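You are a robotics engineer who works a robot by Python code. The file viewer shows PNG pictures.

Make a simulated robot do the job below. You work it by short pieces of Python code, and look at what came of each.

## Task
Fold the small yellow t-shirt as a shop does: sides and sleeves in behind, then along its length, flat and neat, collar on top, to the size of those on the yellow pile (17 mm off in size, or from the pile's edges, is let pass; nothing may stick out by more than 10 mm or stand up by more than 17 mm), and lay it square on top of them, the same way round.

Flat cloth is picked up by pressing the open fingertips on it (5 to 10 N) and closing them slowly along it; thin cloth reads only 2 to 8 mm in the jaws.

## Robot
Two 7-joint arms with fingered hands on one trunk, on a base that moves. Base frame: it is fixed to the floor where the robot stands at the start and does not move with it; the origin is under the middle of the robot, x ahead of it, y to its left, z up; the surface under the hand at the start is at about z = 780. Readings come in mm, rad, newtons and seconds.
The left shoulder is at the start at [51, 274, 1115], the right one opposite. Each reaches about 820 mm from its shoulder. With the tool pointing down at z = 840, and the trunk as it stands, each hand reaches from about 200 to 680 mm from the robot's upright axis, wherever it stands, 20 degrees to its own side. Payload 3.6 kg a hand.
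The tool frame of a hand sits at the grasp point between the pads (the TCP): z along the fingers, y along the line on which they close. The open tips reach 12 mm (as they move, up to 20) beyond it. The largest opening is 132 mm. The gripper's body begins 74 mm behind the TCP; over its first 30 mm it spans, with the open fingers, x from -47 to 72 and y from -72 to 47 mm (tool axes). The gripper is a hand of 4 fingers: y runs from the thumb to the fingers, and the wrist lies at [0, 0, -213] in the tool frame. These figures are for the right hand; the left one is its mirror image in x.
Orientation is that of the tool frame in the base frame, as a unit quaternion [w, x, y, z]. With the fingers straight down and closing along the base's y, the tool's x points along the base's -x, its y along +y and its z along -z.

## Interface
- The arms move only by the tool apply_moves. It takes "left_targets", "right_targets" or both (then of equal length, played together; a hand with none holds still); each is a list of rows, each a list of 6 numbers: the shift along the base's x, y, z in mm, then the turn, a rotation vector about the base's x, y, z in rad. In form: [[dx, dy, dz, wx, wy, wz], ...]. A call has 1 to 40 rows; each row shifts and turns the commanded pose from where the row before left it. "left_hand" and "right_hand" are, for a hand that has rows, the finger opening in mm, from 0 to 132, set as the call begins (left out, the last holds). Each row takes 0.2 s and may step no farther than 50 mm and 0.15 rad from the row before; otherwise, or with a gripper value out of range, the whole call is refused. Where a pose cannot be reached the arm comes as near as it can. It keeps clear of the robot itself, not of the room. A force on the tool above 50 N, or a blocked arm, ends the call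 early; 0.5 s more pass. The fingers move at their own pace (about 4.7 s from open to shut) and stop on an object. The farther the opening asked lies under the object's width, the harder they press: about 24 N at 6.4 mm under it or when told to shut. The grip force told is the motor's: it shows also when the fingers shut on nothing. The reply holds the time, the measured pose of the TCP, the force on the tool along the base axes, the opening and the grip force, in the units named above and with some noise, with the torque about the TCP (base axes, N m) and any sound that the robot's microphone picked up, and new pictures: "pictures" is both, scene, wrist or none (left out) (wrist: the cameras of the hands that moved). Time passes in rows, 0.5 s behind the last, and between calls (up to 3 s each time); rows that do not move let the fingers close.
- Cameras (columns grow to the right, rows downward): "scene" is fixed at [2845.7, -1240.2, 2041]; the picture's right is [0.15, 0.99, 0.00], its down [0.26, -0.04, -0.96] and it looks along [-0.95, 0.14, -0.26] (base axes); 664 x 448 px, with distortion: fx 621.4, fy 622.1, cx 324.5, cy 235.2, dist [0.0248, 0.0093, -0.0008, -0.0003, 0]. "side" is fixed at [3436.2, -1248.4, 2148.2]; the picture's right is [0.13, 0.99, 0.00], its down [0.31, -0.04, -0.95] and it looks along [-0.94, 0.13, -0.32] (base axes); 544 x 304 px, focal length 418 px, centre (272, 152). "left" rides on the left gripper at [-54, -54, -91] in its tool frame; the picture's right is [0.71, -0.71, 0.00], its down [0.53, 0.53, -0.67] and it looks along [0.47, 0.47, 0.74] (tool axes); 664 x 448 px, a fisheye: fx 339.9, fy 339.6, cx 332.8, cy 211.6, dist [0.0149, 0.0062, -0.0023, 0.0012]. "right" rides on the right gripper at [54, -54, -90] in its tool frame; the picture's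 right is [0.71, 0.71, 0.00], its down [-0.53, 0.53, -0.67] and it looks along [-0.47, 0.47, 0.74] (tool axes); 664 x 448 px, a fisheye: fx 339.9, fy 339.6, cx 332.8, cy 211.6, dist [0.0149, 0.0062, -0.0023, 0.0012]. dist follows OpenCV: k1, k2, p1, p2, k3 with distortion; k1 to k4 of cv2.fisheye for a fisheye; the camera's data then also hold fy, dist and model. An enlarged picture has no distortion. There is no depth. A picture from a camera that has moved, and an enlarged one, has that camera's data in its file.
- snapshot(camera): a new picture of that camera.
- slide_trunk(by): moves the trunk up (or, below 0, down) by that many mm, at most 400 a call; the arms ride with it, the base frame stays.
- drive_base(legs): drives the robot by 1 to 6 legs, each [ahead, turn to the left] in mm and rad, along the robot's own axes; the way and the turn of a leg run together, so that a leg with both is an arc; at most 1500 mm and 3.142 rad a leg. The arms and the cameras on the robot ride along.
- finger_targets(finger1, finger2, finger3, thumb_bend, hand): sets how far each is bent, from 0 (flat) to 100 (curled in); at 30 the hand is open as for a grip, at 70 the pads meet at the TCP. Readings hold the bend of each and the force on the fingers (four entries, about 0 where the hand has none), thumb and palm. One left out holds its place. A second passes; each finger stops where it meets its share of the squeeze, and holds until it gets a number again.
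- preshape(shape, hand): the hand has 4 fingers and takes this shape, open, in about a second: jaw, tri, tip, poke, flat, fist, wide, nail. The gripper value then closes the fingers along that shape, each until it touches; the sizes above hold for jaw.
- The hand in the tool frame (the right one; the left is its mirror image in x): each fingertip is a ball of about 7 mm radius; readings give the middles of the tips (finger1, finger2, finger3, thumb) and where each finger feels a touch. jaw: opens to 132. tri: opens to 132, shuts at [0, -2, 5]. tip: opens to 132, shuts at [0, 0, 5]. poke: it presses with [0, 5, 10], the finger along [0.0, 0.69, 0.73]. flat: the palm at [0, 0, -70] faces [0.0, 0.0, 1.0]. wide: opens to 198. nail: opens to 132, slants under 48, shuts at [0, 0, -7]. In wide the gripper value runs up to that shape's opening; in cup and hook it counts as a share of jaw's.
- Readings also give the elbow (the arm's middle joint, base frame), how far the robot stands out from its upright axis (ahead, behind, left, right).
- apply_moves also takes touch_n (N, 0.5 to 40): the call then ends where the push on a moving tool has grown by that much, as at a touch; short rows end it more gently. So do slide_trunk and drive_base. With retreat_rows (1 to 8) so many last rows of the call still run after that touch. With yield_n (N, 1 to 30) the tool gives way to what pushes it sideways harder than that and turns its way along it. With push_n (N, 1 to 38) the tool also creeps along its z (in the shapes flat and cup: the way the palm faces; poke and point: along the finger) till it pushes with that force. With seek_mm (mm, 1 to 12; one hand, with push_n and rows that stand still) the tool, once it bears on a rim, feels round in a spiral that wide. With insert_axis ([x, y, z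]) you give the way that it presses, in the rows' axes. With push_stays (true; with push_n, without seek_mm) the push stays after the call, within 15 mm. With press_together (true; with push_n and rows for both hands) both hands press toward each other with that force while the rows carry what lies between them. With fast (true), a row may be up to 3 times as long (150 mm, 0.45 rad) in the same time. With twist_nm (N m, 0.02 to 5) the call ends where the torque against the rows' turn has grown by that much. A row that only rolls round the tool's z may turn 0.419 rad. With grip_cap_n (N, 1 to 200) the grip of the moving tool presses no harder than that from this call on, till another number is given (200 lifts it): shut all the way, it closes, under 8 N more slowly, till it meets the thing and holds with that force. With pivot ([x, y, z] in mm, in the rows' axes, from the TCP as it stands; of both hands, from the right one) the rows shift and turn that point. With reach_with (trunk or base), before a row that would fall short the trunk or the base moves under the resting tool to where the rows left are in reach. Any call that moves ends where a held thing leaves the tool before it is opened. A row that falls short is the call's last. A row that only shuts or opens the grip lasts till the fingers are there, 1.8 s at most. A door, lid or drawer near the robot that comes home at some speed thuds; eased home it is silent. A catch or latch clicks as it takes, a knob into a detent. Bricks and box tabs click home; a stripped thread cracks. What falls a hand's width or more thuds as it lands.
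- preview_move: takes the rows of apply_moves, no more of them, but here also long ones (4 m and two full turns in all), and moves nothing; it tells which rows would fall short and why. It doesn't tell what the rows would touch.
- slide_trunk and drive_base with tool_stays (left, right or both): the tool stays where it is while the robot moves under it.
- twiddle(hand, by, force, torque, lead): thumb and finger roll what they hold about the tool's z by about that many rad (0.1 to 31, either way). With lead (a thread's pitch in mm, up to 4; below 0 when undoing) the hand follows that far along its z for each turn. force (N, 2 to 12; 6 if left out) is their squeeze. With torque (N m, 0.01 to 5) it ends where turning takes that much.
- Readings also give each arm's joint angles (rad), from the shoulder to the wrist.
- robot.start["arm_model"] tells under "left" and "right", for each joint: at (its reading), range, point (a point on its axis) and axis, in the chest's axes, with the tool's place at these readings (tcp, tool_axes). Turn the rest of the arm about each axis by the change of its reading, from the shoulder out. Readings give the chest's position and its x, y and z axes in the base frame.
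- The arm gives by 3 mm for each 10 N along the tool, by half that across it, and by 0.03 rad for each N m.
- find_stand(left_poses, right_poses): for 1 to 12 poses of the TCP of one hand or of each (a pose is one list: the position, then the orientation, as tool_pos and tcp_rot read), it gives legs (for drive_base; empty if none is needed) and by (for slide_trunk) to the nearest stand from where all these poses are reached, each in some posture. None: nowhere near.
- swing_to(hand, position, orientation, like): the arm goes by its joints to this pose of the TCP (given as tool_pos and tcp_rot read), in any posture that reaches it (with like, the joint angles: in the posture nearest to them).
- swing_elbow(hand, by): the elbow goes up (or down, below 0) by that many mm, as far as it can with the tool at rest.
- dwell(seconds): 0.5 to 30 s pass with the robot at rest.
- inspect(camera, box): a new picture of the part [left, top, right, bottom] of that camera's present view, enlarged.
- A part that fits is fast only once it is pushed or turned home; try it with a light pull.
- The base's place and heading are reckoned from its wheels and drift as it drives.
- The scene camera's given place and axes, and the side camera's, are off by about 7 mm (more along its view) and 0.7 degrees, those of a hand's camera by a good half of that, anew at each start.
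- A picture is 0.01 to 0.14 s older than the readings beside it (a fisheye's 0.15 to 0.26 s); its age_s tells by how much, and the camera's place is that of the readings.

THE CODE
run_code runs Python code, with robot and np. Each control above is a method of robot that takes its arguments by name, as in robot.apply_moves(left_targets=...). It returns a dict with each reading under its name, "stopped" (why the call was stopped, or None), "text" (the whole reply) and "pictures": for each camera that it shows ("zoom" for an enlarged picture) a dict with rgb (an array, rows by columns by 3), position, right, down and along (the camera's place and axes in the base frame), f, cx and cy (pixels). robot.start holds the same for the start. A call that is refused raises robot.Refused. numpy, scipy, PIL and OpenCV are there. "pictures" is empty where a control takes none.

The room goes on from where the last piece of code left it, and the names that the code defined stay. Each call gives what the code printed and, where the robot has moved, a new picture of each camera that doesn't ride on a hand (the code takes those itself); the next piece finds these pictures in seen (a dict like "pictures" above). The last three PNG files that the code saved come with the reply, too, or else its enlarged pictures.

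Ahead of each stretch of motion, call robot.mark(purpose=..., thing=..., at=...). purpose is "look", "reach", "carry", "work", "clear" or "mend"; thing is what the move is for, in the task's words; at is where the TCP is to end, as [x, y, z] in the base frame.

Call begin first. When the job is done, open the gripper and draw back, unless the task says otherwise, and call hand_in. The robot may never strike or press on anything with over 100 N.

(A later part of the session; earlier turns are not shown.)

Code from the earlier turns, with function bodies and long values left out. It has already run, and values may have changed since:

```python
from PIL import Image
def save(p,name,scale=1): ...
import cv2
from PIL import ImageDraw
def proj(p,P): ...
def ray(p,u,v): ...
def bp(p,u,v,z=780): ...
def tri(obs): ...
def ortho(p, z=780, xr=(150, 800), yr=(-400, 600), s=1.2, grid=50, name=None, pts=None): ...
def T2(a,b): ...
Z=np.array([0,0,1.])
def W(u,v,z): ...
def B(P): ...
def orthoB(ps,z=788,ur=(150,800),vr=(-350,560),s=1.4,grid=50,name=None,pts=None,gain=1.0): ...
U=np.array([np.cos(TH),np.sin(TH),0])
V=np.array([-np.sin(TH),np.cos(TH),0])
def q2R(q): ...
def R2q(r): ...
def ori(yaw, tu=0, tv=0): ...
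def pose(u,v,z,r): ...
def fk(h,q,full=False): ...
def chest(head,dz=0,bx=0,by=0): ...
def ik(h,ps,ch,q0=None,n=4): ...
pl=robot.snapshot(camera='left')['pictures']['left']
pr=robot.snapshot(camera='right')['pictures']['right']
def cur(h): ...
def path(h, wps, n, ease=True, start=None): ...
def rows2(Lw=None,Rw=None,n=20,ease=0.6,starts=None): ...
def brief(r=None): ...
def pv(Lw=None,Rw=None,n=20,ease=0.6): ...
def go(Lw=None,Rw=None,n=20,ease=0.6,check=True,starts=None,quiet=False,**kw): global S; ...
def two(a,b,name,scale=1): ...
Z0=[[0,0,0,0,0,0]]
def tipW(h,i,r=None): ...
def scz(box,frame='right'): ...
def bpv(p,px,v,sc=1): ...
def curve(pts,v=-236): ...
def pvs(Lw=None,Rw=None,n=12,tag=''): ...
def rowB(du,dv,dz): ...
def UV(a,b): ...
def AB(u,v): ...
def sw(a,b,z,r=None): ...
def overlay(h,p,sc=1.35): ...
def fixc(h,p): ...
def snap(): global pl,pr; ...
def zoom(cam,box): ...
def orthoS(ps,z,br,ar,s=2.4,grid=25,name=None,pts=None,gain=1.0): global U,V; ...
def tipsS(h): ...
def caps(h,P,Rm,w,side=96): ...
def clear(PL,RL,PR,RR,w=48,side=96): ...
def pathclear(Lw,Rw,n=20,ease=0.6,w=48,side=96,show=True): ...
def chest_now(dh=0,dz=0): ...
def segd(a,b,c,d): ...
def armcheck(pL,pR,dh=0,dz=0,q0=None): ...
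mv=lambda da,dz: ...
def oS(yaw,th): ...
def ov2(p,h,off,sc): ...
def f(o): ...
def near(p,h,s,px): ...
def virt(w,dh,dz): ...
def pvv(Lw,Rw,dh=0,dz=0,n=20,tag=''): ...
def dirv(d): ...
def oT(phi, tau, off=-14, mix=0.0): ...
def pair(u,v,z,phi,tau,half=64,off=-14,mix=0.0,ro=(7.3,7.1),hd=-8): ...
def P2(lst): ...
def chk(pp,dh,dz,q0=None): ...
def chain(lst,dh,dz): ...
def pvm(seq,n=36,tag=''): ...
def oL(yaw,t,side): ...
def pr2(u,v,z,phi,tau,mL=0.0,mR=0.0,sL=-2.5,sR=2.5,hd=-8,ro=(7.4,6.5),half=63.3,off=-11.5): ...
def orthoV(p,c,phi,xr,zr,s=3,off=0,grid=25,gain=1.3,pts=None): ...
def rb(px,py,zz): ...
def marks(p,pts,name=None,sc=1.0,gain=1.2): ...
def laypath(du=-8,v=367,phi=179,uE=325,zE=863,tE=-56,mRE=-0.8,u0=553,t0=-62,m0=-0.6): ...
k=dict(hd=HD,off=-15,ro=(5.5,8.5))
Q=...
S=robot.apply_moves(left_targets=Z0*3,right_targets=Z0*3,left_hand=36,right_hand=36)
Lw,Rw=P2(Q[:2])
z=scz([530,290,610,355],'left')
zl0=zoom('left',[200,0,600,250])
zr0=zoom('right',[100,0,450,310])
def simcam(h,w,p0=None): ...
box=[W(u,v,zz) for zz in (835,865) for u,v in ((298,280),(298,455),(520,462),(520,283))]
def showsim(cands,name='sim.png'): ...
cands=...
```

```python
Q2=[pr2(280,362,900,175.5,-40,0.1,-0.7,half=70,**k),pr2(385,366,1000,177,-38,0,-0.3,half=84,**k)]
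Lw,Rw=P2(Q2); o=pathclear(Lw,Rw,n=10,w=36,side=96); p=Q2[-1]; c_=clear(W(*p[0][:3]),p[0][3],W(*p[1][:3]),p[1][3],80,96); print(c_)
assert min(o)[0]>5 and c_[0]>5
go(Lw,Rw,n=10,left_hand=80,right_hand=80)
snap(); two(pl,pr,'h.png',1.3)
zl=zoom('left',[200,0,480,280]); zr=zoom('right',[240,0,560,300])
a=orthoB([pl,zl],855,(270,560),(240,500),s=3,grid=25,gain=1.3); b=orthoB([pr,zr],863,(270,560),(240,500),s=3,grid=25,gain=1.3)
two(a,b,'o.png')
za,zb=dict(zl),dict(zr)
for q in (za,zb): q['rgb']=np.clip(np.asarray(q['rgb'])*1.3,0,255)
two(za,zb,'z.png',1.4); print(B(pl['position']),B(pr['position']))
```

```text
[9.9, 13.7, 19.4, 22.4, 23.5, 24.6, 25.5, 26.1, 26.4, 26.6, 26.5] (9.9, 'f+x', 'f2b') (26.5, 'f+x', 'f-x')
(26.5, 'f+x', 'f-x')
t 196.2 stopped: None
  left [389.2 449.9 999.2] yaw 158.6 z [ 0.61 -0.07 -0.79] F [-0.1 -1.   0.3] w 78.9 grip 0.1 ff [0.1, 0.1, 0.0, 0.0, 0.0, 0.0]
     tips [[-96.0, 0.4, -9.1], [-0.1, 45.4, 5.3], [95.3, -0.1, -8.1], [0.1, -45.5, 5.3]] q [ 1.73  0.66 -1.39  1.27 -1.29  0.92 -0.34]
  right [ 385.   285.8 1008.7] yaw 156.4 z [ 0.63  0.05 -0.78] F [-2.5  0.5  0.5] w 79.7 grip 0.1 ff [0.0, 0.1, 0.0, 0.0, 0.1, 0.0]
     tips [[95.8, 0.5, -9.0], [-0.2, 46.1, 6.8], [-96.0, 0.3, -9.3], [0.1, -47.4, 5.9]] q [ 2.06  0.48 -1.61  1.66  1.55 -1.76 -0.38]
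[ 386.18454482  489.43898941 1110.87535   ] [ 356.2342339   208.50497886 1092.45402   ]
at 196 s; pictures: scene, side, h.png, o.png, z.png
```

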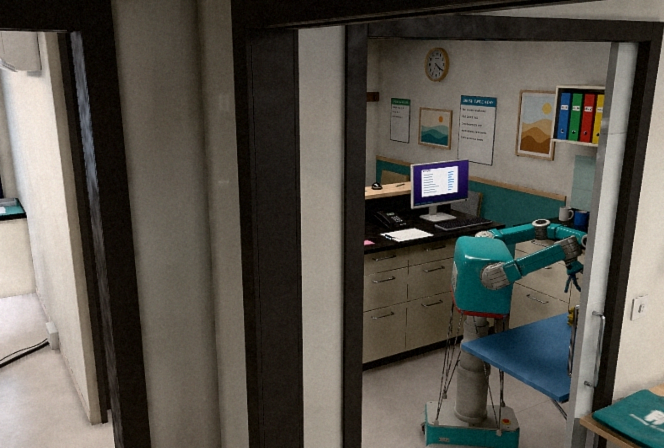

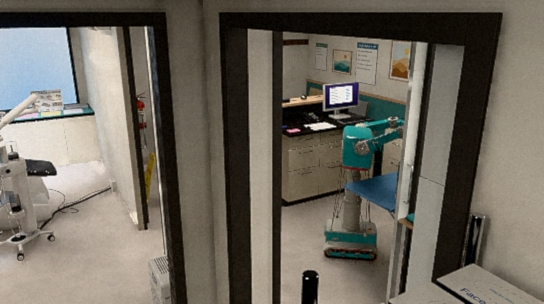

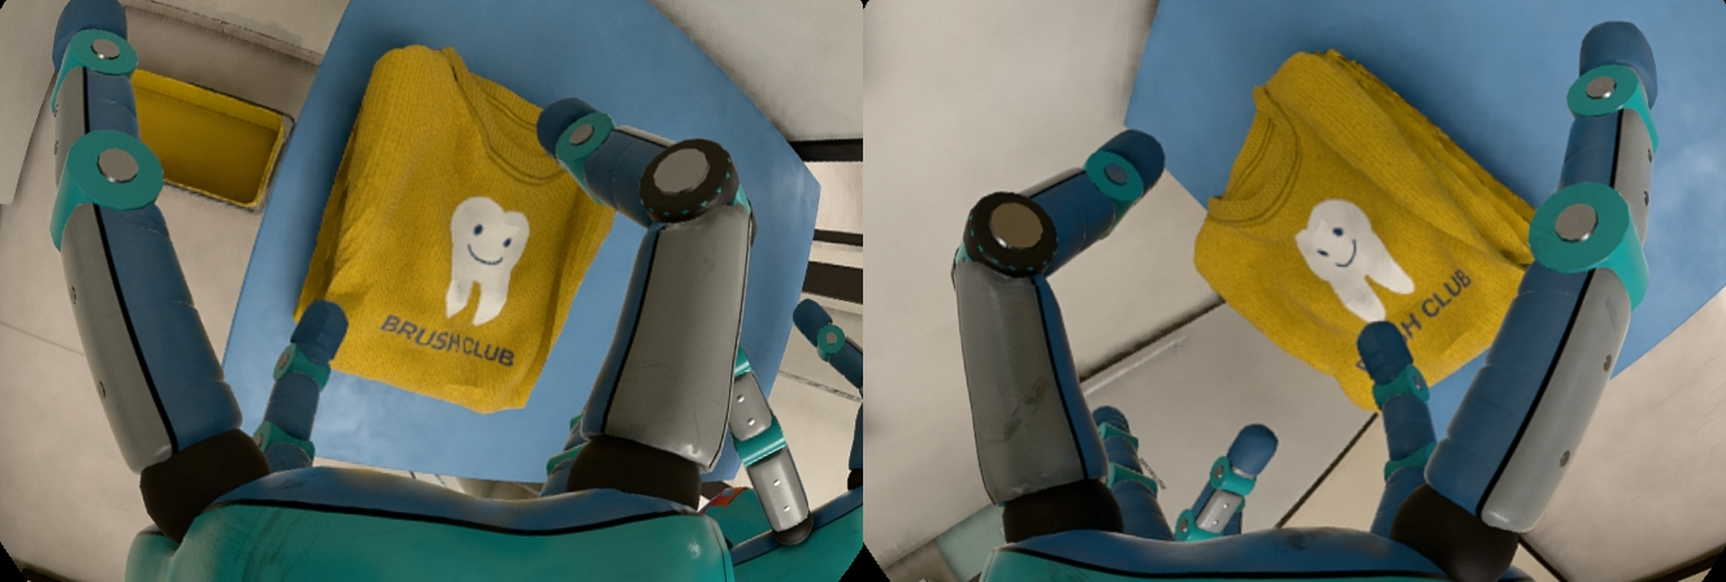

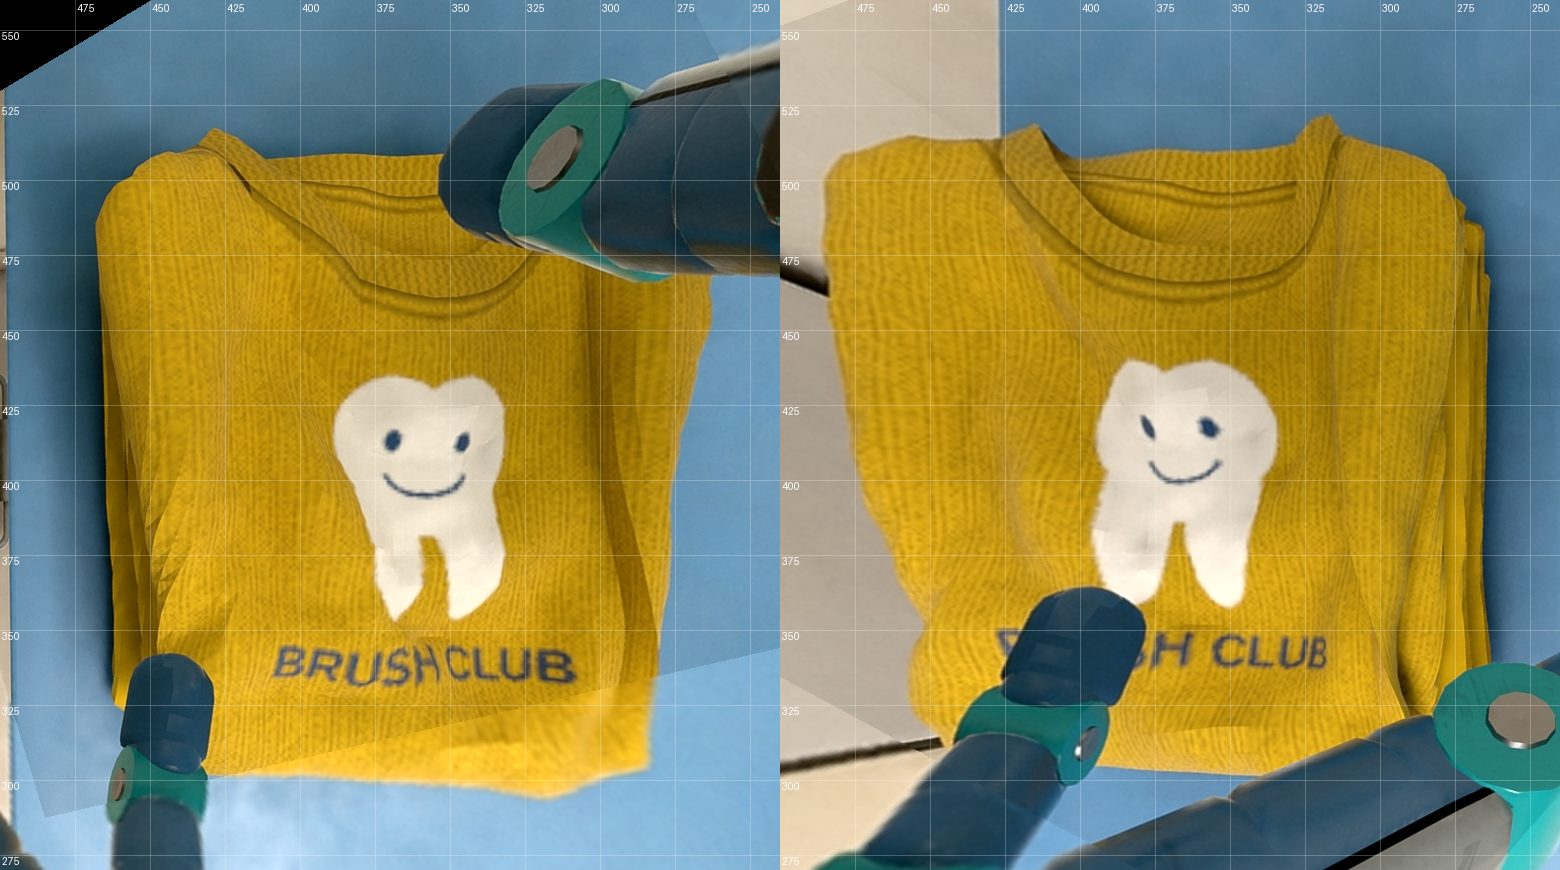

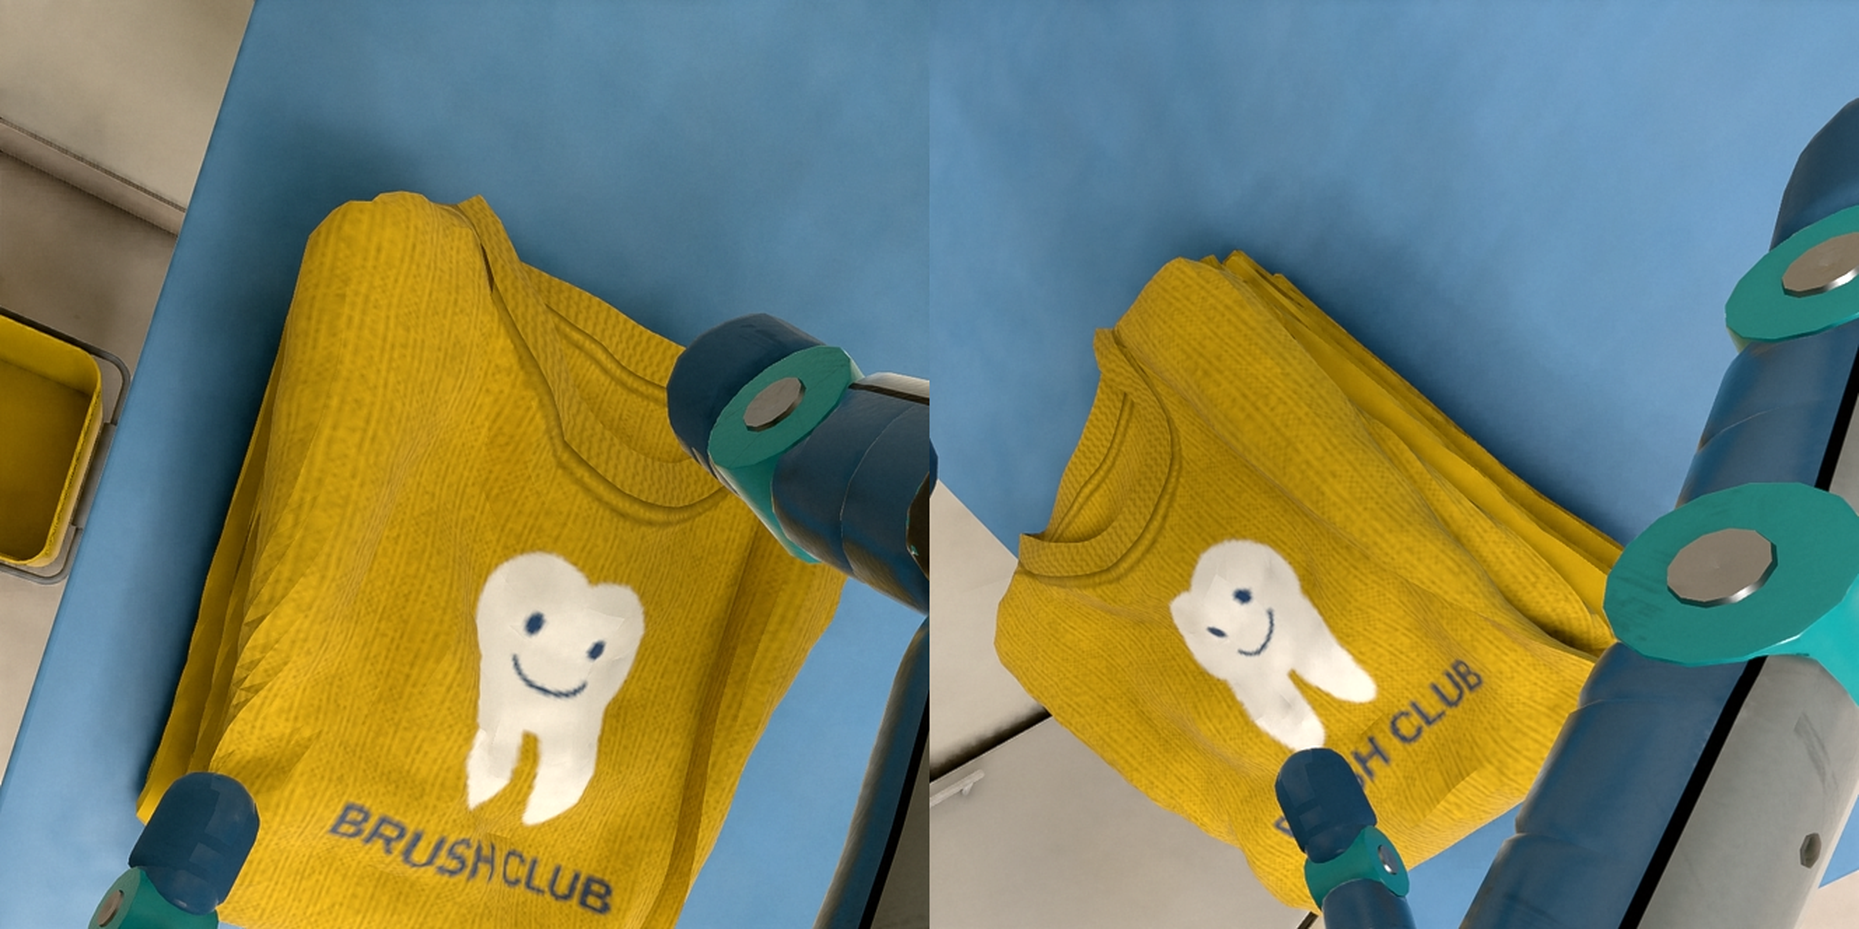

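```python
pl1,pr1=pl,pr
def tiles(cam,boxes): return [zoom(cam,b) for b in boxes]
TL=tiles('left',[[210,20,370,128],[300,20,460,128],[210,110,370,218],[330,110,490,218],[210,210,370,318],[310,210,470,318]])
TR=tiles('right',[[245,25,405,133],[360,25,520,133],[245,120,405,228],[370,120,530,228],[290,210,450,318],[380,200,540,308]])
def samp(ps,P,base=None):
    out=np.zeros(P.shape[:-1],np.float32); wsum=np.zeros_like(out)
    for p in ps:
        if '_g' not in p: p['_g']=np.log(np.asarray(p['rgb']).astype(np.float32)[...,:2].mean(2)+8)
        g=p['_g']; uv=proj(p,P).astype(np.float32)
        w=np.clip(np.minimum(np.minimum(uv[...,0],g.shape[1]-1-uv[...,0]),np.minimum(uv[...,1],g.shape[0]-1-uv[...,1])),0,40)
        out+=w*cv2.remap(g,uv[...,0],uv[...,1],cv2.INTER_LINEAR); wsum+=w
    return out/np.maximum(wsum,1e-6),wsum>0
# matched points for the offset between the two frames
k_=1.4
M=[((535,623),(1216,632)),((596,650),(1243,597)),((516,657),(1239,652)),((584,684),(1270,610)),((528,731),(1294,667)),((480,195),(1021,535)),((598,585),(1198,594))]
def res(o):
    q=dict(zr); q['position']=np.asarray(zr['position'])+W(o[0],0,o[1]); r=[]
    for a_,b_ in M[:5]:
        X,e=tri([(zl,a_[0]/k_,a_[1]/k_),(q,(b_[0]-930)/k_,b_[1]/k_)]); r+=list(proj(zl,X)-np.array(a_)/k_)
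    return np.array(r)
for dz in (-5,-7,-9):
    best=min(((np.abs(res((du,dz))).mean(),du) for du in np.arange(-12,4,0.5))); print(dz,best)
du=best[1]
q=dict(zr); q['position']=np.asarray(zr['position'])+W(du,0,-9)
for a_,b_ in M:
    X,e=tri([(zl,a_[0]/k_,a_[1]/k_),(q,(b_[0]-930)/k_,b_[1]/k_)]); print(B(X).round(1),e)
print(TL[0]['rgb'].shape,TL[0]['f'])
two(TL[2],TR[2],'z.png',1.4)
```

```text
-5 (np.float64(0.18268245833643276), np.float64(-3.5))
-7 (np.float64(0.1515060259508118), np.float64(-3.5))
-9 (np.float64(0.22592023246519943), np.float64(-3.0))
[412.8 372.1 861.7] [array([ 0.1, -0. ]), array([-0. ,  0.1])]
[411.6 351.  864. ] [array([-0.1,  0.2]), array([-0.2, -0.1])]
[401.6 373.1 859.3] [array([ 0.1, -0.1]), array([0. , 0.1])]
[401.3 349.2 861. ] [array([ 0.3, -0.5]), array([0.3, 0.4])]
[382.  360.9 859.2] [array([ 0.3, -0.5]), array([0.2, 0.4])]
[523.8 425.7 842.1] [array([-0.4,  0.7]), array([-0.4, -0.2])]
[427.  360.7 868.4] [array([-2.8,  4.6]), array([-3.2, -2.8])]
(664, 664, 3) 1218.2
at 196 s; pictures: z.png
```

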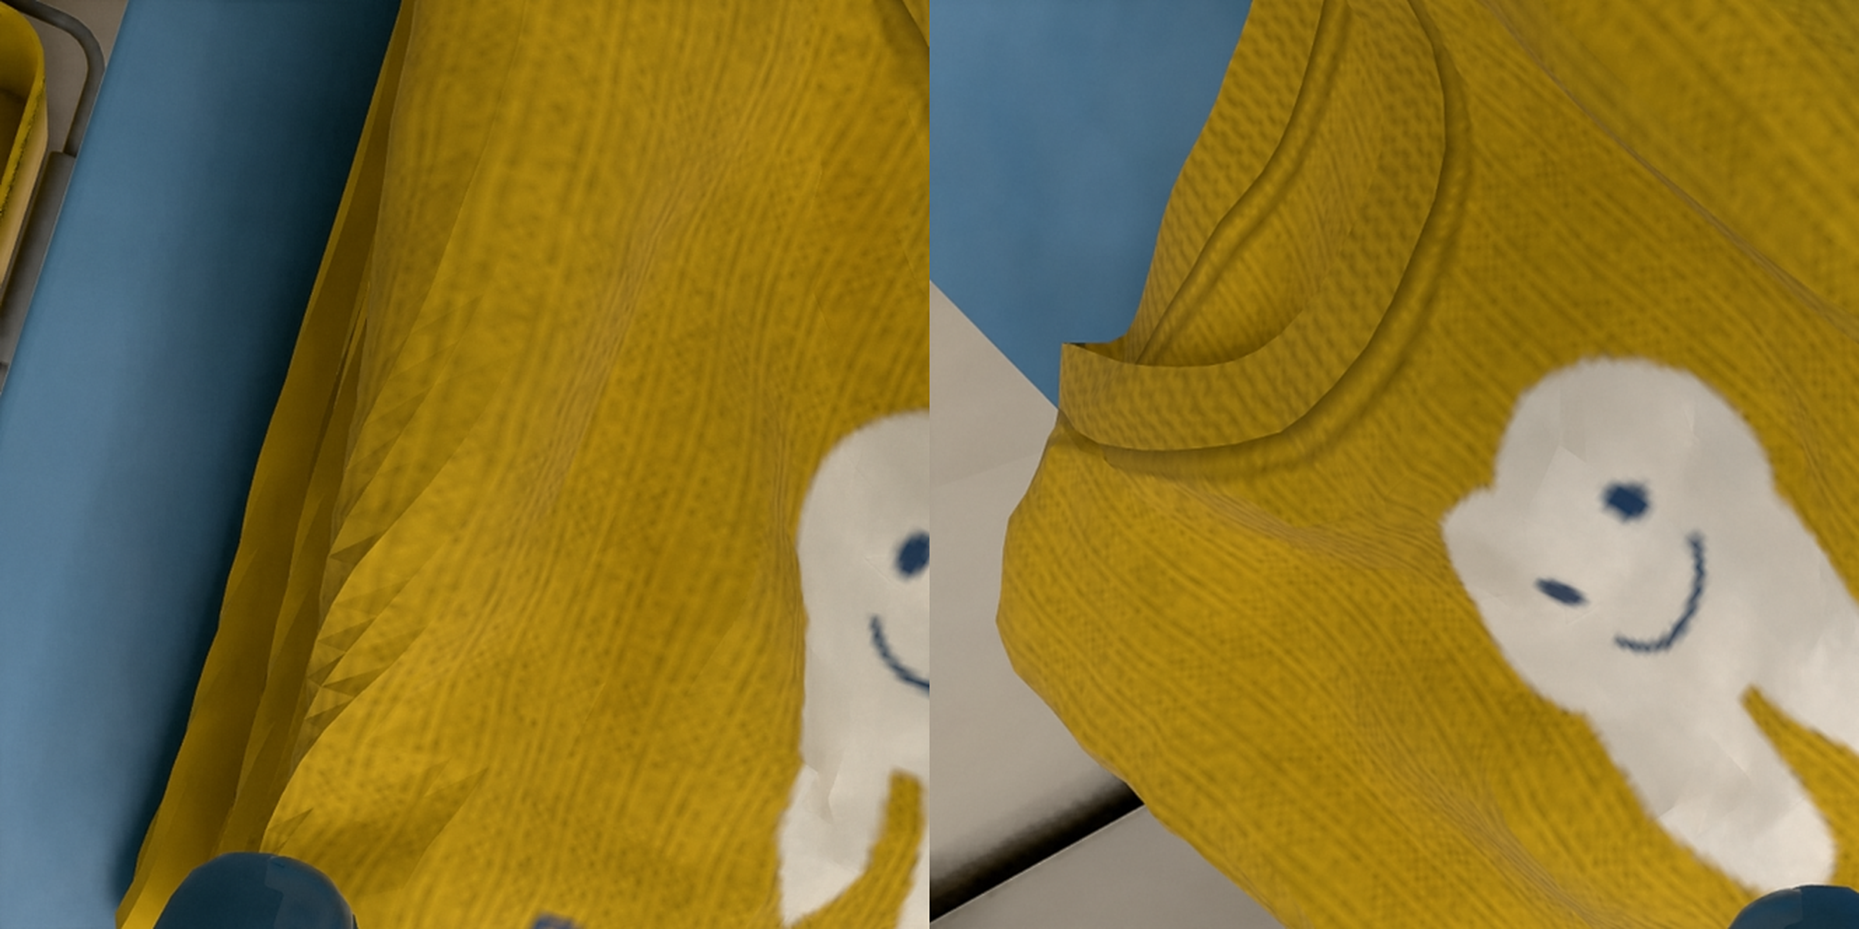

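```python
def shifted(ps,o):
    out=[]
    for p in ps:
        q=dict(p); q['position']=np.asarray(p['position'])+W(*o); out.append(q)
    return out
def sweep(A_,B_,ur=(290,530),vr=(265,480),zr_=(825,895),st=0.5,win=11,slopes=((0,0),(0,.35),(0,-.35),(0,.7),(0,-.7),(.3,0),(-.3,0),(0,1.1),(0,-1.1))):
    us=np.arange(ur[1],ur[0],-st); vs=np.arange(vr[1],vr[0],-st); zs_=np.arange(zr_[0],zr_[1],st)
    UU,VV=np.meshgrid(us,vs,indexing='ij'); P0=UU[...,None]*U+VV[...,None]*V
    # coarse projection then resize for speed
    vol=np.zeros((len(zs_),)+UU.shape,np.float32)
    for i,zz in enumerate(zs_):
        ims=[]
        for ps in (A_,B_):
            g,m=samp(ps,P0+zz*Z); g=cv2.GaussianBlur(g,(0,0),0.6)-cv2.GaussianBlur(g,(0,0),2.2)
            g=g/np.sqrt(cv2.GaussianBlur(g*g,(0,0),4)+1e-5); ims.append(g*m)
        vol[i]=ims[0]*ims[1]
    n=int(win/st)|1; best=np.full(UU.shape,-1,np.float32); bz=np.zeros(UU.shape,np.float32)
    for su,sv in slopes:
        if sv: sh=np.round(-np.arange(len(vs))*sv).astype(int); ax=2
        elif su: sh=np.round(-np.arange(len(us))*su).astype(int); ax=1
        else: sh=None
        v2=vol.copy()
        if sh is not None:
            for j,s_ in enumerate(sh):
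                if ax==2: v2[:,:,j]=np.roll(vol[:,:,j],-s_,0)
                else: v2[:,j]=np.roll(vol[:,j],-s_,0)
        for i in range(len(zs_)): v2[i]=cv2.blur(v2[i],(n,int(n*1.5)|1))
        am=v2.argmax(0); mx=v2.max(0)
        if sh is not None: am=(am+(sh[None,:] if ax==2 else sh[:,None]))%len(zs_)
        up=mx>best; best[up]=mx[up]; bz[up]=zs_[am][up]
    return us,vs,bz,best
def showh(us,vs,bz,best,thr=0.3,name='hm.png',lo=835,hi=885):
    c=cv2.applyColorMap(np.clip((bz-lo)/(hi-lo)*255,0,255).astype(np.uint8),cv2.COLORMAP_JET)[...,::-1].copy(); c[best<thr]=30
    I=Image.fromarray(c).resize((c.shape[1]*2,c.shape[0]*2),Image.NEAREST); D=ImageDraw.Draw(I); st=abs(us[1]-us[0])
    for u in range(300,530,20):
        for v in range(280,480,15):
            i=int((us[0]-u)/st); j=int((vs[0]-v)/st)
            if best[i,j]>thr: D.text((2*j-8,2*i-5),str(int(bz[i,j])),fill=(0,0,0))
    for u in range(300,530,20): D.text((0,2*(us[0]-u)/st-5),str(u),fill=(255,255,255))
    for v in range(280,480,15): D.text((2*(vs[0]-v)/st-8,0),str(v),fill=(255,255,255))
    I.save(name)
import time; t0=time.time()
H1=sweep(TL,shifted(TR,(-3.5,0,-7.5))); print(time.time()-t0)
showh(*H1)
```

```text
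10.026241540908813
at 196 s; pictures: hm.png
```

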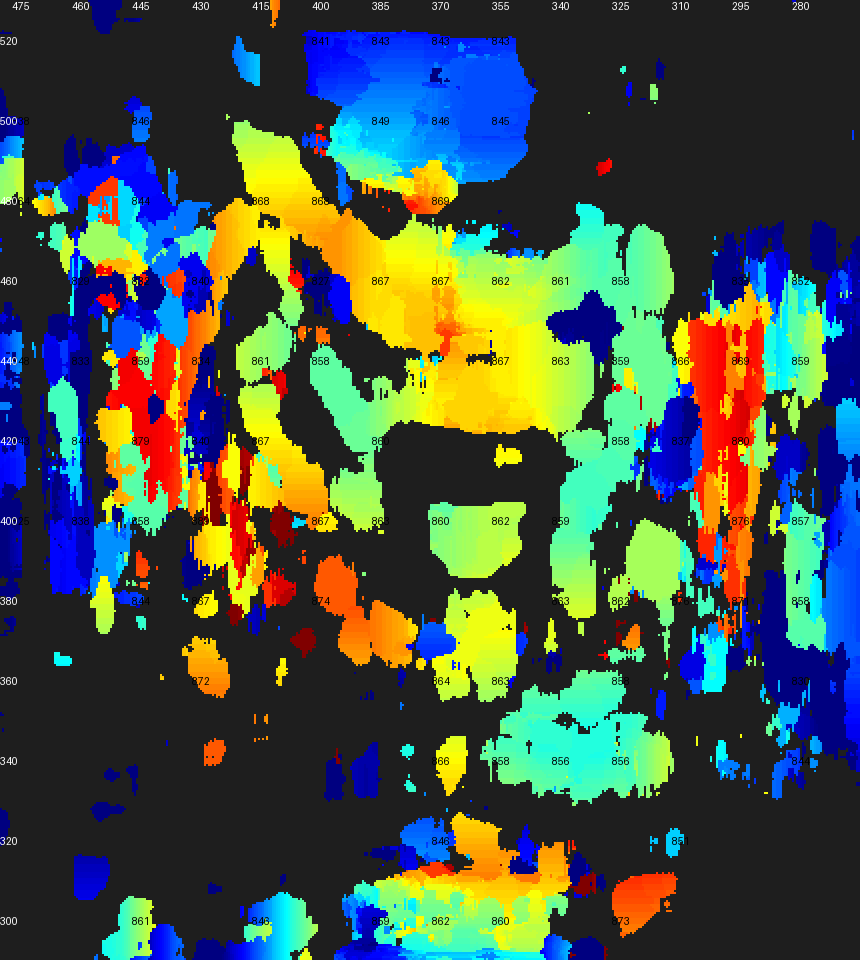

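```python
from scipy.interpolate import RBFInterpolator
from scipy.ndimage import gaussian_filter, median_filter
def refine(A_,B_,Z0_,us,vs,rng=6,its=6,win=9,verbose=False):
    UU,VV=np.meshgrid(us,vs,indexing='ij'); P0=UU[...,None]*U+VV[...,None]*V; st=abs(us[1]-us[0]); Zs=Z0_.copy()
    for it in range(its):
        r=rng if it<its-2 else 3; ds=np.arange(-r,r+.01,0.4); sc=[]
        for d in ds:
            ims=[]
            for ps in (A_,B_):
                g,m=samp(ps,P0+(Zs+d)[...,None]*Z); g=cv2.GaussianBlur(g,(0,0),0.7)-cv2.GaussianBlur(g,(0,0),2.5)
                g=g/np.sqrt(cv2.GaussianBlur(g*g,(0,0),4)+2e-5); ims.append(g*m)
            sc.append(cv2.GaussianBlur(ims[0]*ims[1],(0,0),win/st/3,sigmaY=win/st/2))
        sc=np.array(sc); d=ds[sc.argmax(0)]; c=sc.max(0); w=np.clip(c-0.17,0,0.4)**2+1e-6
        d=median_filter(d,9)
        Zs=Zs+gaussian_filter(d*w,(10,6))/(gaussian_filter(w,(10,6))+2e-4)
    return Zs,c
us,vs=H1[0],H1[1]
pr_pts=[(520,370,843),(500,385,849),(500,355,845),(480,415,868),(480,400,868),(460,385,867),(460,355,862),(460,325,858),(440,355,867),(440,340,863),(440,325,859),(420,325,858),(400,370,860),(400,340,859),(400,385,862),(430,395,858),(380,325,862),(360,360,863),(340,340,856),(340,370,864),(360,325,858),(310,360,866),(300,360,860),(380,395,872),(410,410,867),(440,415,861),
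 (440,297,880),(410,297,879),(380,297,873),(340,297,866),(470,297,878),(495,297,870),(440,280,868),(440,312,868),(440,442,880),(410,440,878),(470,445,878),(495,445,870),(440,428,872),(440,460,868),(370,430,872),(330,430,866),(310,430,862),(310,315,872),(515,425,848),(515,320,850)]
q=np.array(pr_pts,float); rbf=RBFInterpolator(q[:,:2]*[0.5,1],q[:,2],kernel='linear',smoothing=0.5)
UU,VV=np.meshgrid(us,vs,indexing='ij'); Zp=gaussian_filter(rbf(np.stack([UU*0.5,VV],-1).reshape(-1,2)).reshape(UU.shape),5)
TRs=shifted(TR,(-3.5,0,-7.5))
Zs,c=refine(TL,TRs,Zp,us,vs)
showh(us,vs,Zs,c,thr=0.2)
def orthoZ(ps,Zs):
    g,m=samp(ps,UU[...,None]*U+VV[...,None]*V+Zs[...,None]*Z); return Image.fromarray(np.clip(np.exp(g)*1.4,0,255).astype(np.uint8)).resize((860,960)).convert('RGB')
two(orthoZ(TL,Zs),orthoZ(TRs,Zs),'o.png')
m=(c>0.2)&(UU>305)&(UU<505)&(VV>285)&(VV<455); print(m.mean(),np.percentile(Zs[m],[10,25,50,75,90,99,100]))
```

```text
0.4519282945736434 [857.42332806 860.94778976 865.82803978 870.8558114  876.05135886
 879.61652619 880.36698651]
at 196 s; pictures: hm.png, o.png
```

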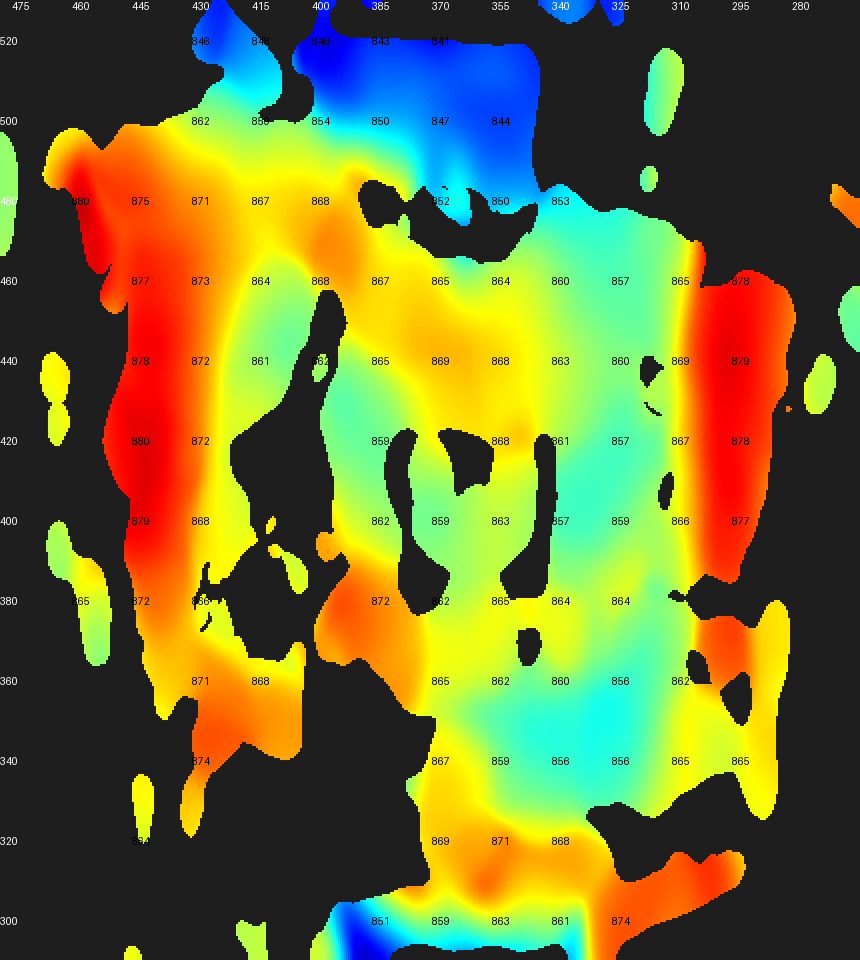

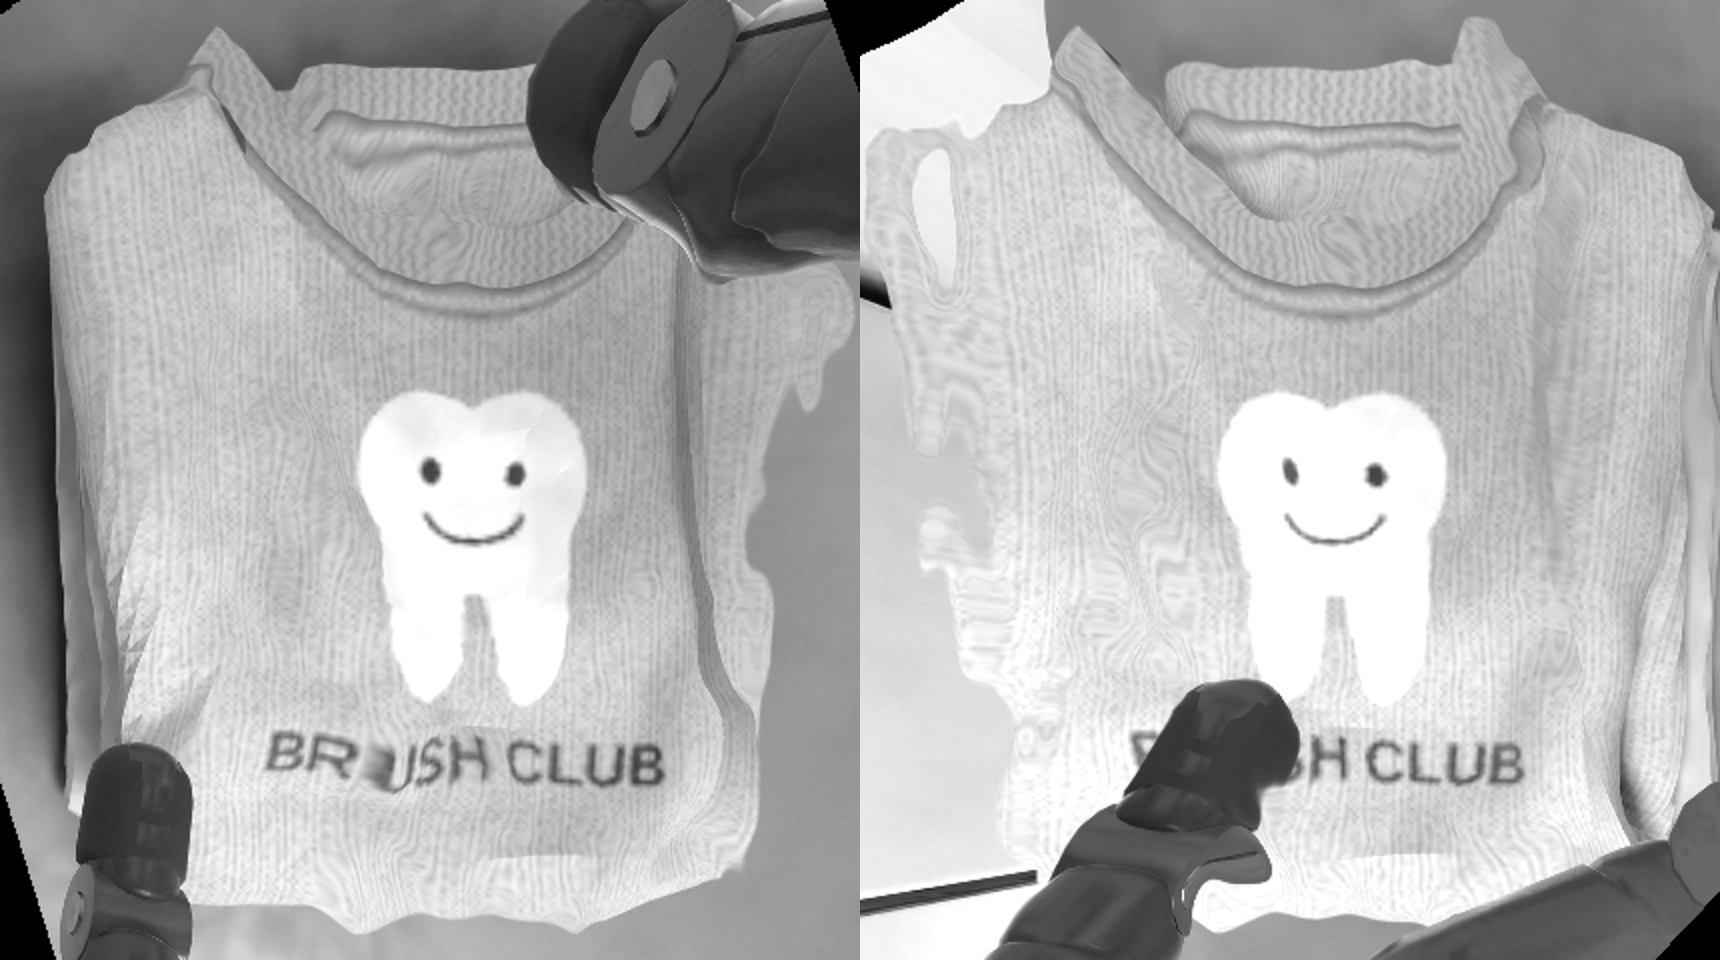

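```python
oPL=pr2(0,0,0,180,-42,0,-0.3,off=-13)[0][3]; oPR=pr2(0,0,0,180,-42,0,-0.3,off=-13)[1][3]
def tipat(h,u,v,z,r,t=(0,27,5)):
    if h=='right': u,z=u+3.5,z+7.5
    p=np.array([u,v,z])-B(r.apply(t)); return (*p,r)
Lw=[tipat('left',425,447,930,oPL),tipat('left',428,447,890,oPL)]; Rw=[tipat('right',425,293,930,oPR),tipat('right',428,293,890,oPR)]
L2=[tipat('left',428,441,846,oPL)]; R2=[tipat('right',428,299,846,oPR)]
o=pathclear(Lw+L2,Rw+R2,n=12,w=40,side=96); print(clear(W(*Lw[0][:3]),oPL,W(*Rw[0][:3]),oPR,70,96))
pvs(Lw+L2,Rw+R2,n=14); armcheck(pose(*L2[0]),pose(*R2[0]))
for w,m in ((L2[0],1),(R2[0],-1)): print([np.round(B(W(*w[:3])+w[3].apply(t))).astype(int).tolist() for t in ([0,27,5],[0,45,-32],[0,-27,5],[96*m,0,-9],[-96*m,0,-9])])
```

```text
[28.3, 27.4, 26.1, 24.4, 22.3, 19.9, 17.4, 17.4, 17.5, 17.1, 16.5, 15.4, 14.8] (14.8, 'f+x', 'f-x') (14.8, 'f+x', 'f-x')
(17.5, 'f+x', 'f-x')
 every row is in reach
dh 0.00 err 0 0 j2 0.43 0.45 j4 1.08 1.66 j7 -0.25 -0.37 | Lfore-Rhand 169 Rfore-Lhand 170 fore-fore 169 elbows [  21.  418. 1087.] [ 469.   82. 1171.]
[[428, 441, 846], [390, 446, 862], [467, 430, 881], [421, 342, 863], [456, 530, 885]]
[[432, 299, 854], [393, 300, 869], [471, 285, 888], [455, 383, 903], [429, 198, 859]]
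at 196 s; pictures: scene, side
```

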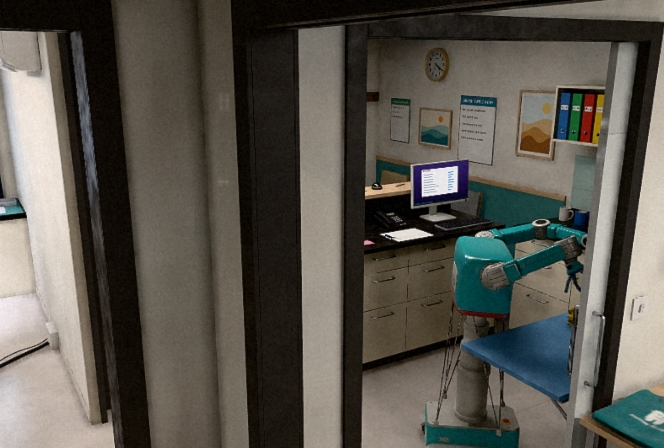

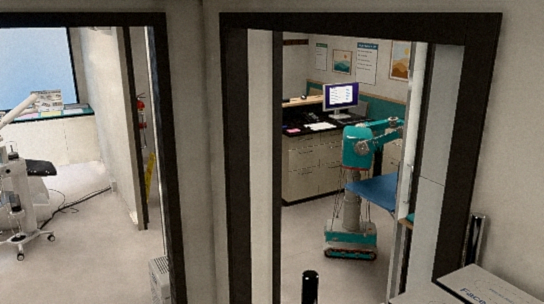

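```python
robot.mark(purpose='work',thing='press the side edges of the folded yellow t-shirt flat',at=[float(x) for x in W(*L2[0][:3])])
go(Lw,Rw,n=8,left_hand=40,right_hand=40,quiet=True)
go(L2,R2,n=9,ease=0.3,touch_n=4)
print([B(tipW(h,1)).round(1) for h in ('left','right')])
snap(); two(pl,pr,'h.png',1.3)
z=scz([530,290,610,355],'left'); save(z,'s.png',1.4)
```

```text
t 200.6 stopped: None
  left [444.2 436.1 867.7] yaw 163.6 z [ 0.66 -0.04 -0.75] F [-0.2 -0.8  0.8] w 39.8 grip 0.0 ff [0.0, 0.1, 0.0, 0.0, 0.0, 0.0]
     tips [[-93.6, -0.2, -8.2], [-0.3, 26.0, 4.6], [91.8, 0.3, -5.8], [-0.5, -26.1, 5.1]] q [ 1.55  0.43 -1.49  1.09 -1.45  0.63 -0.24]
  right [447.7 291.6 875.1] yaw 160.6 z [ 0.67  0.08 -0.74] F [-2.5  0.5  1.3] w 38.7 grip 0.1 ff [0.0, 0.0, 0.0, 0.0, 0.1, 0.0]
     tips [[93.5, -0.4, -8.2], [1.0, 26.1, 5.5], [-93.3, -0.4, -7.9], [0.3, -26.4, 6.0]] q [ 1.84  0.46 -1.82  1.66  1.26 -1.58 -0.37]
[array([428.4, 441.7, 847.4]), array([432.2, 297.8, 854.3])]
at 203 s; pictures: scene, side, h.png, s.png
```

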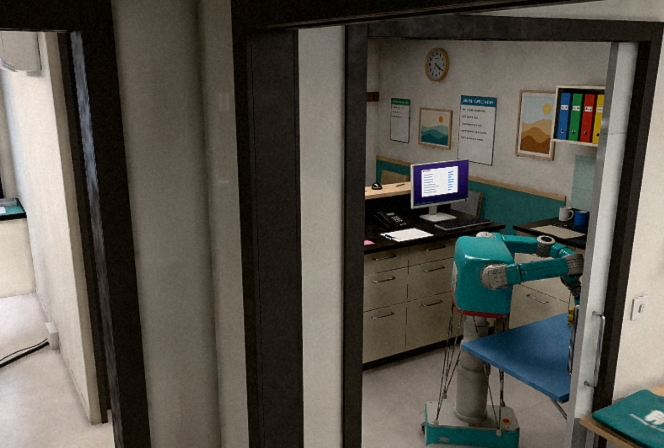

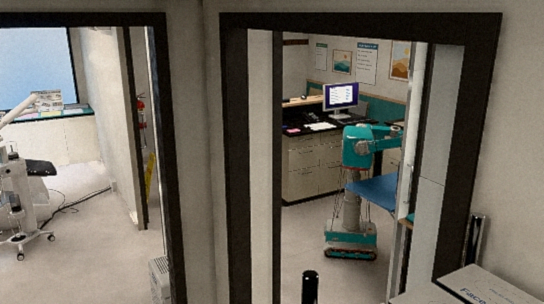

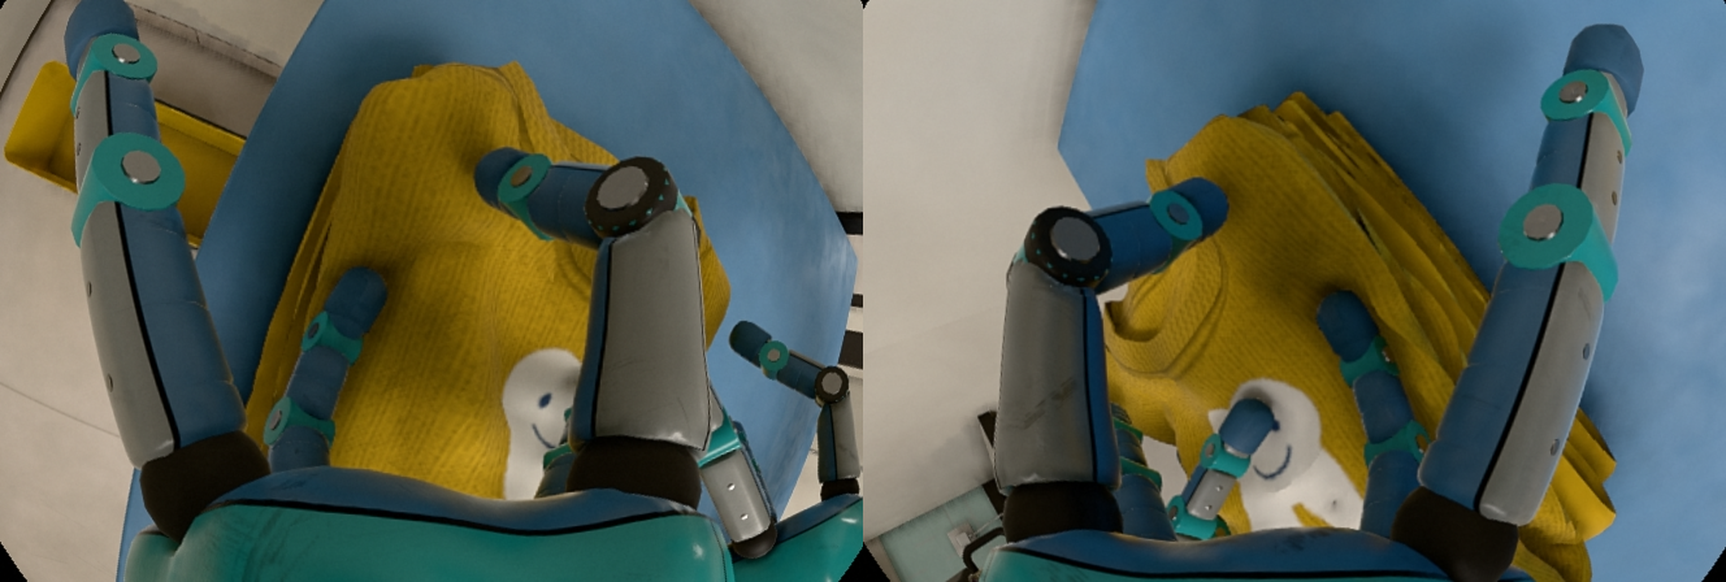

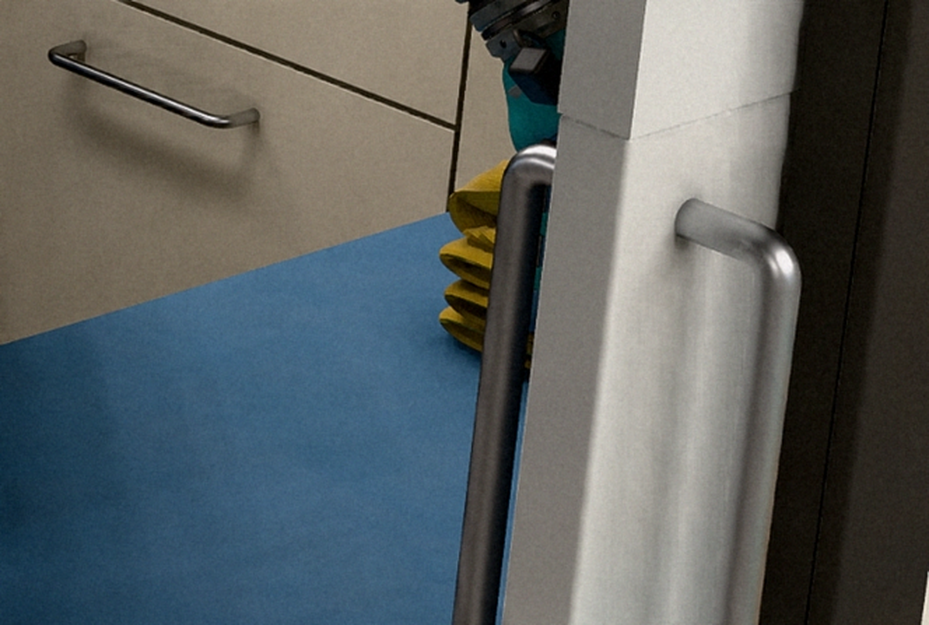

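```python
print(B(pl['position']),B(pr['position']))
zl=zoom('left',[170,30,440,330]); zr=zoom('right',[200,50,560,360])
a=orthoB([pl,zl],852,(370,545),(380,500),s=5,grid=10,gain=1.5); b=orthoB([pr,zr],858,(370,545),(245,365),s=5,grid=10,gain=1.5)
two(a,b,'o.png')
```

```text
[430.4393436  478.06897757 977.58539   ] [419.59860056 214.9266361  958.5609    ]
at 207 s; pictures: o.png
```

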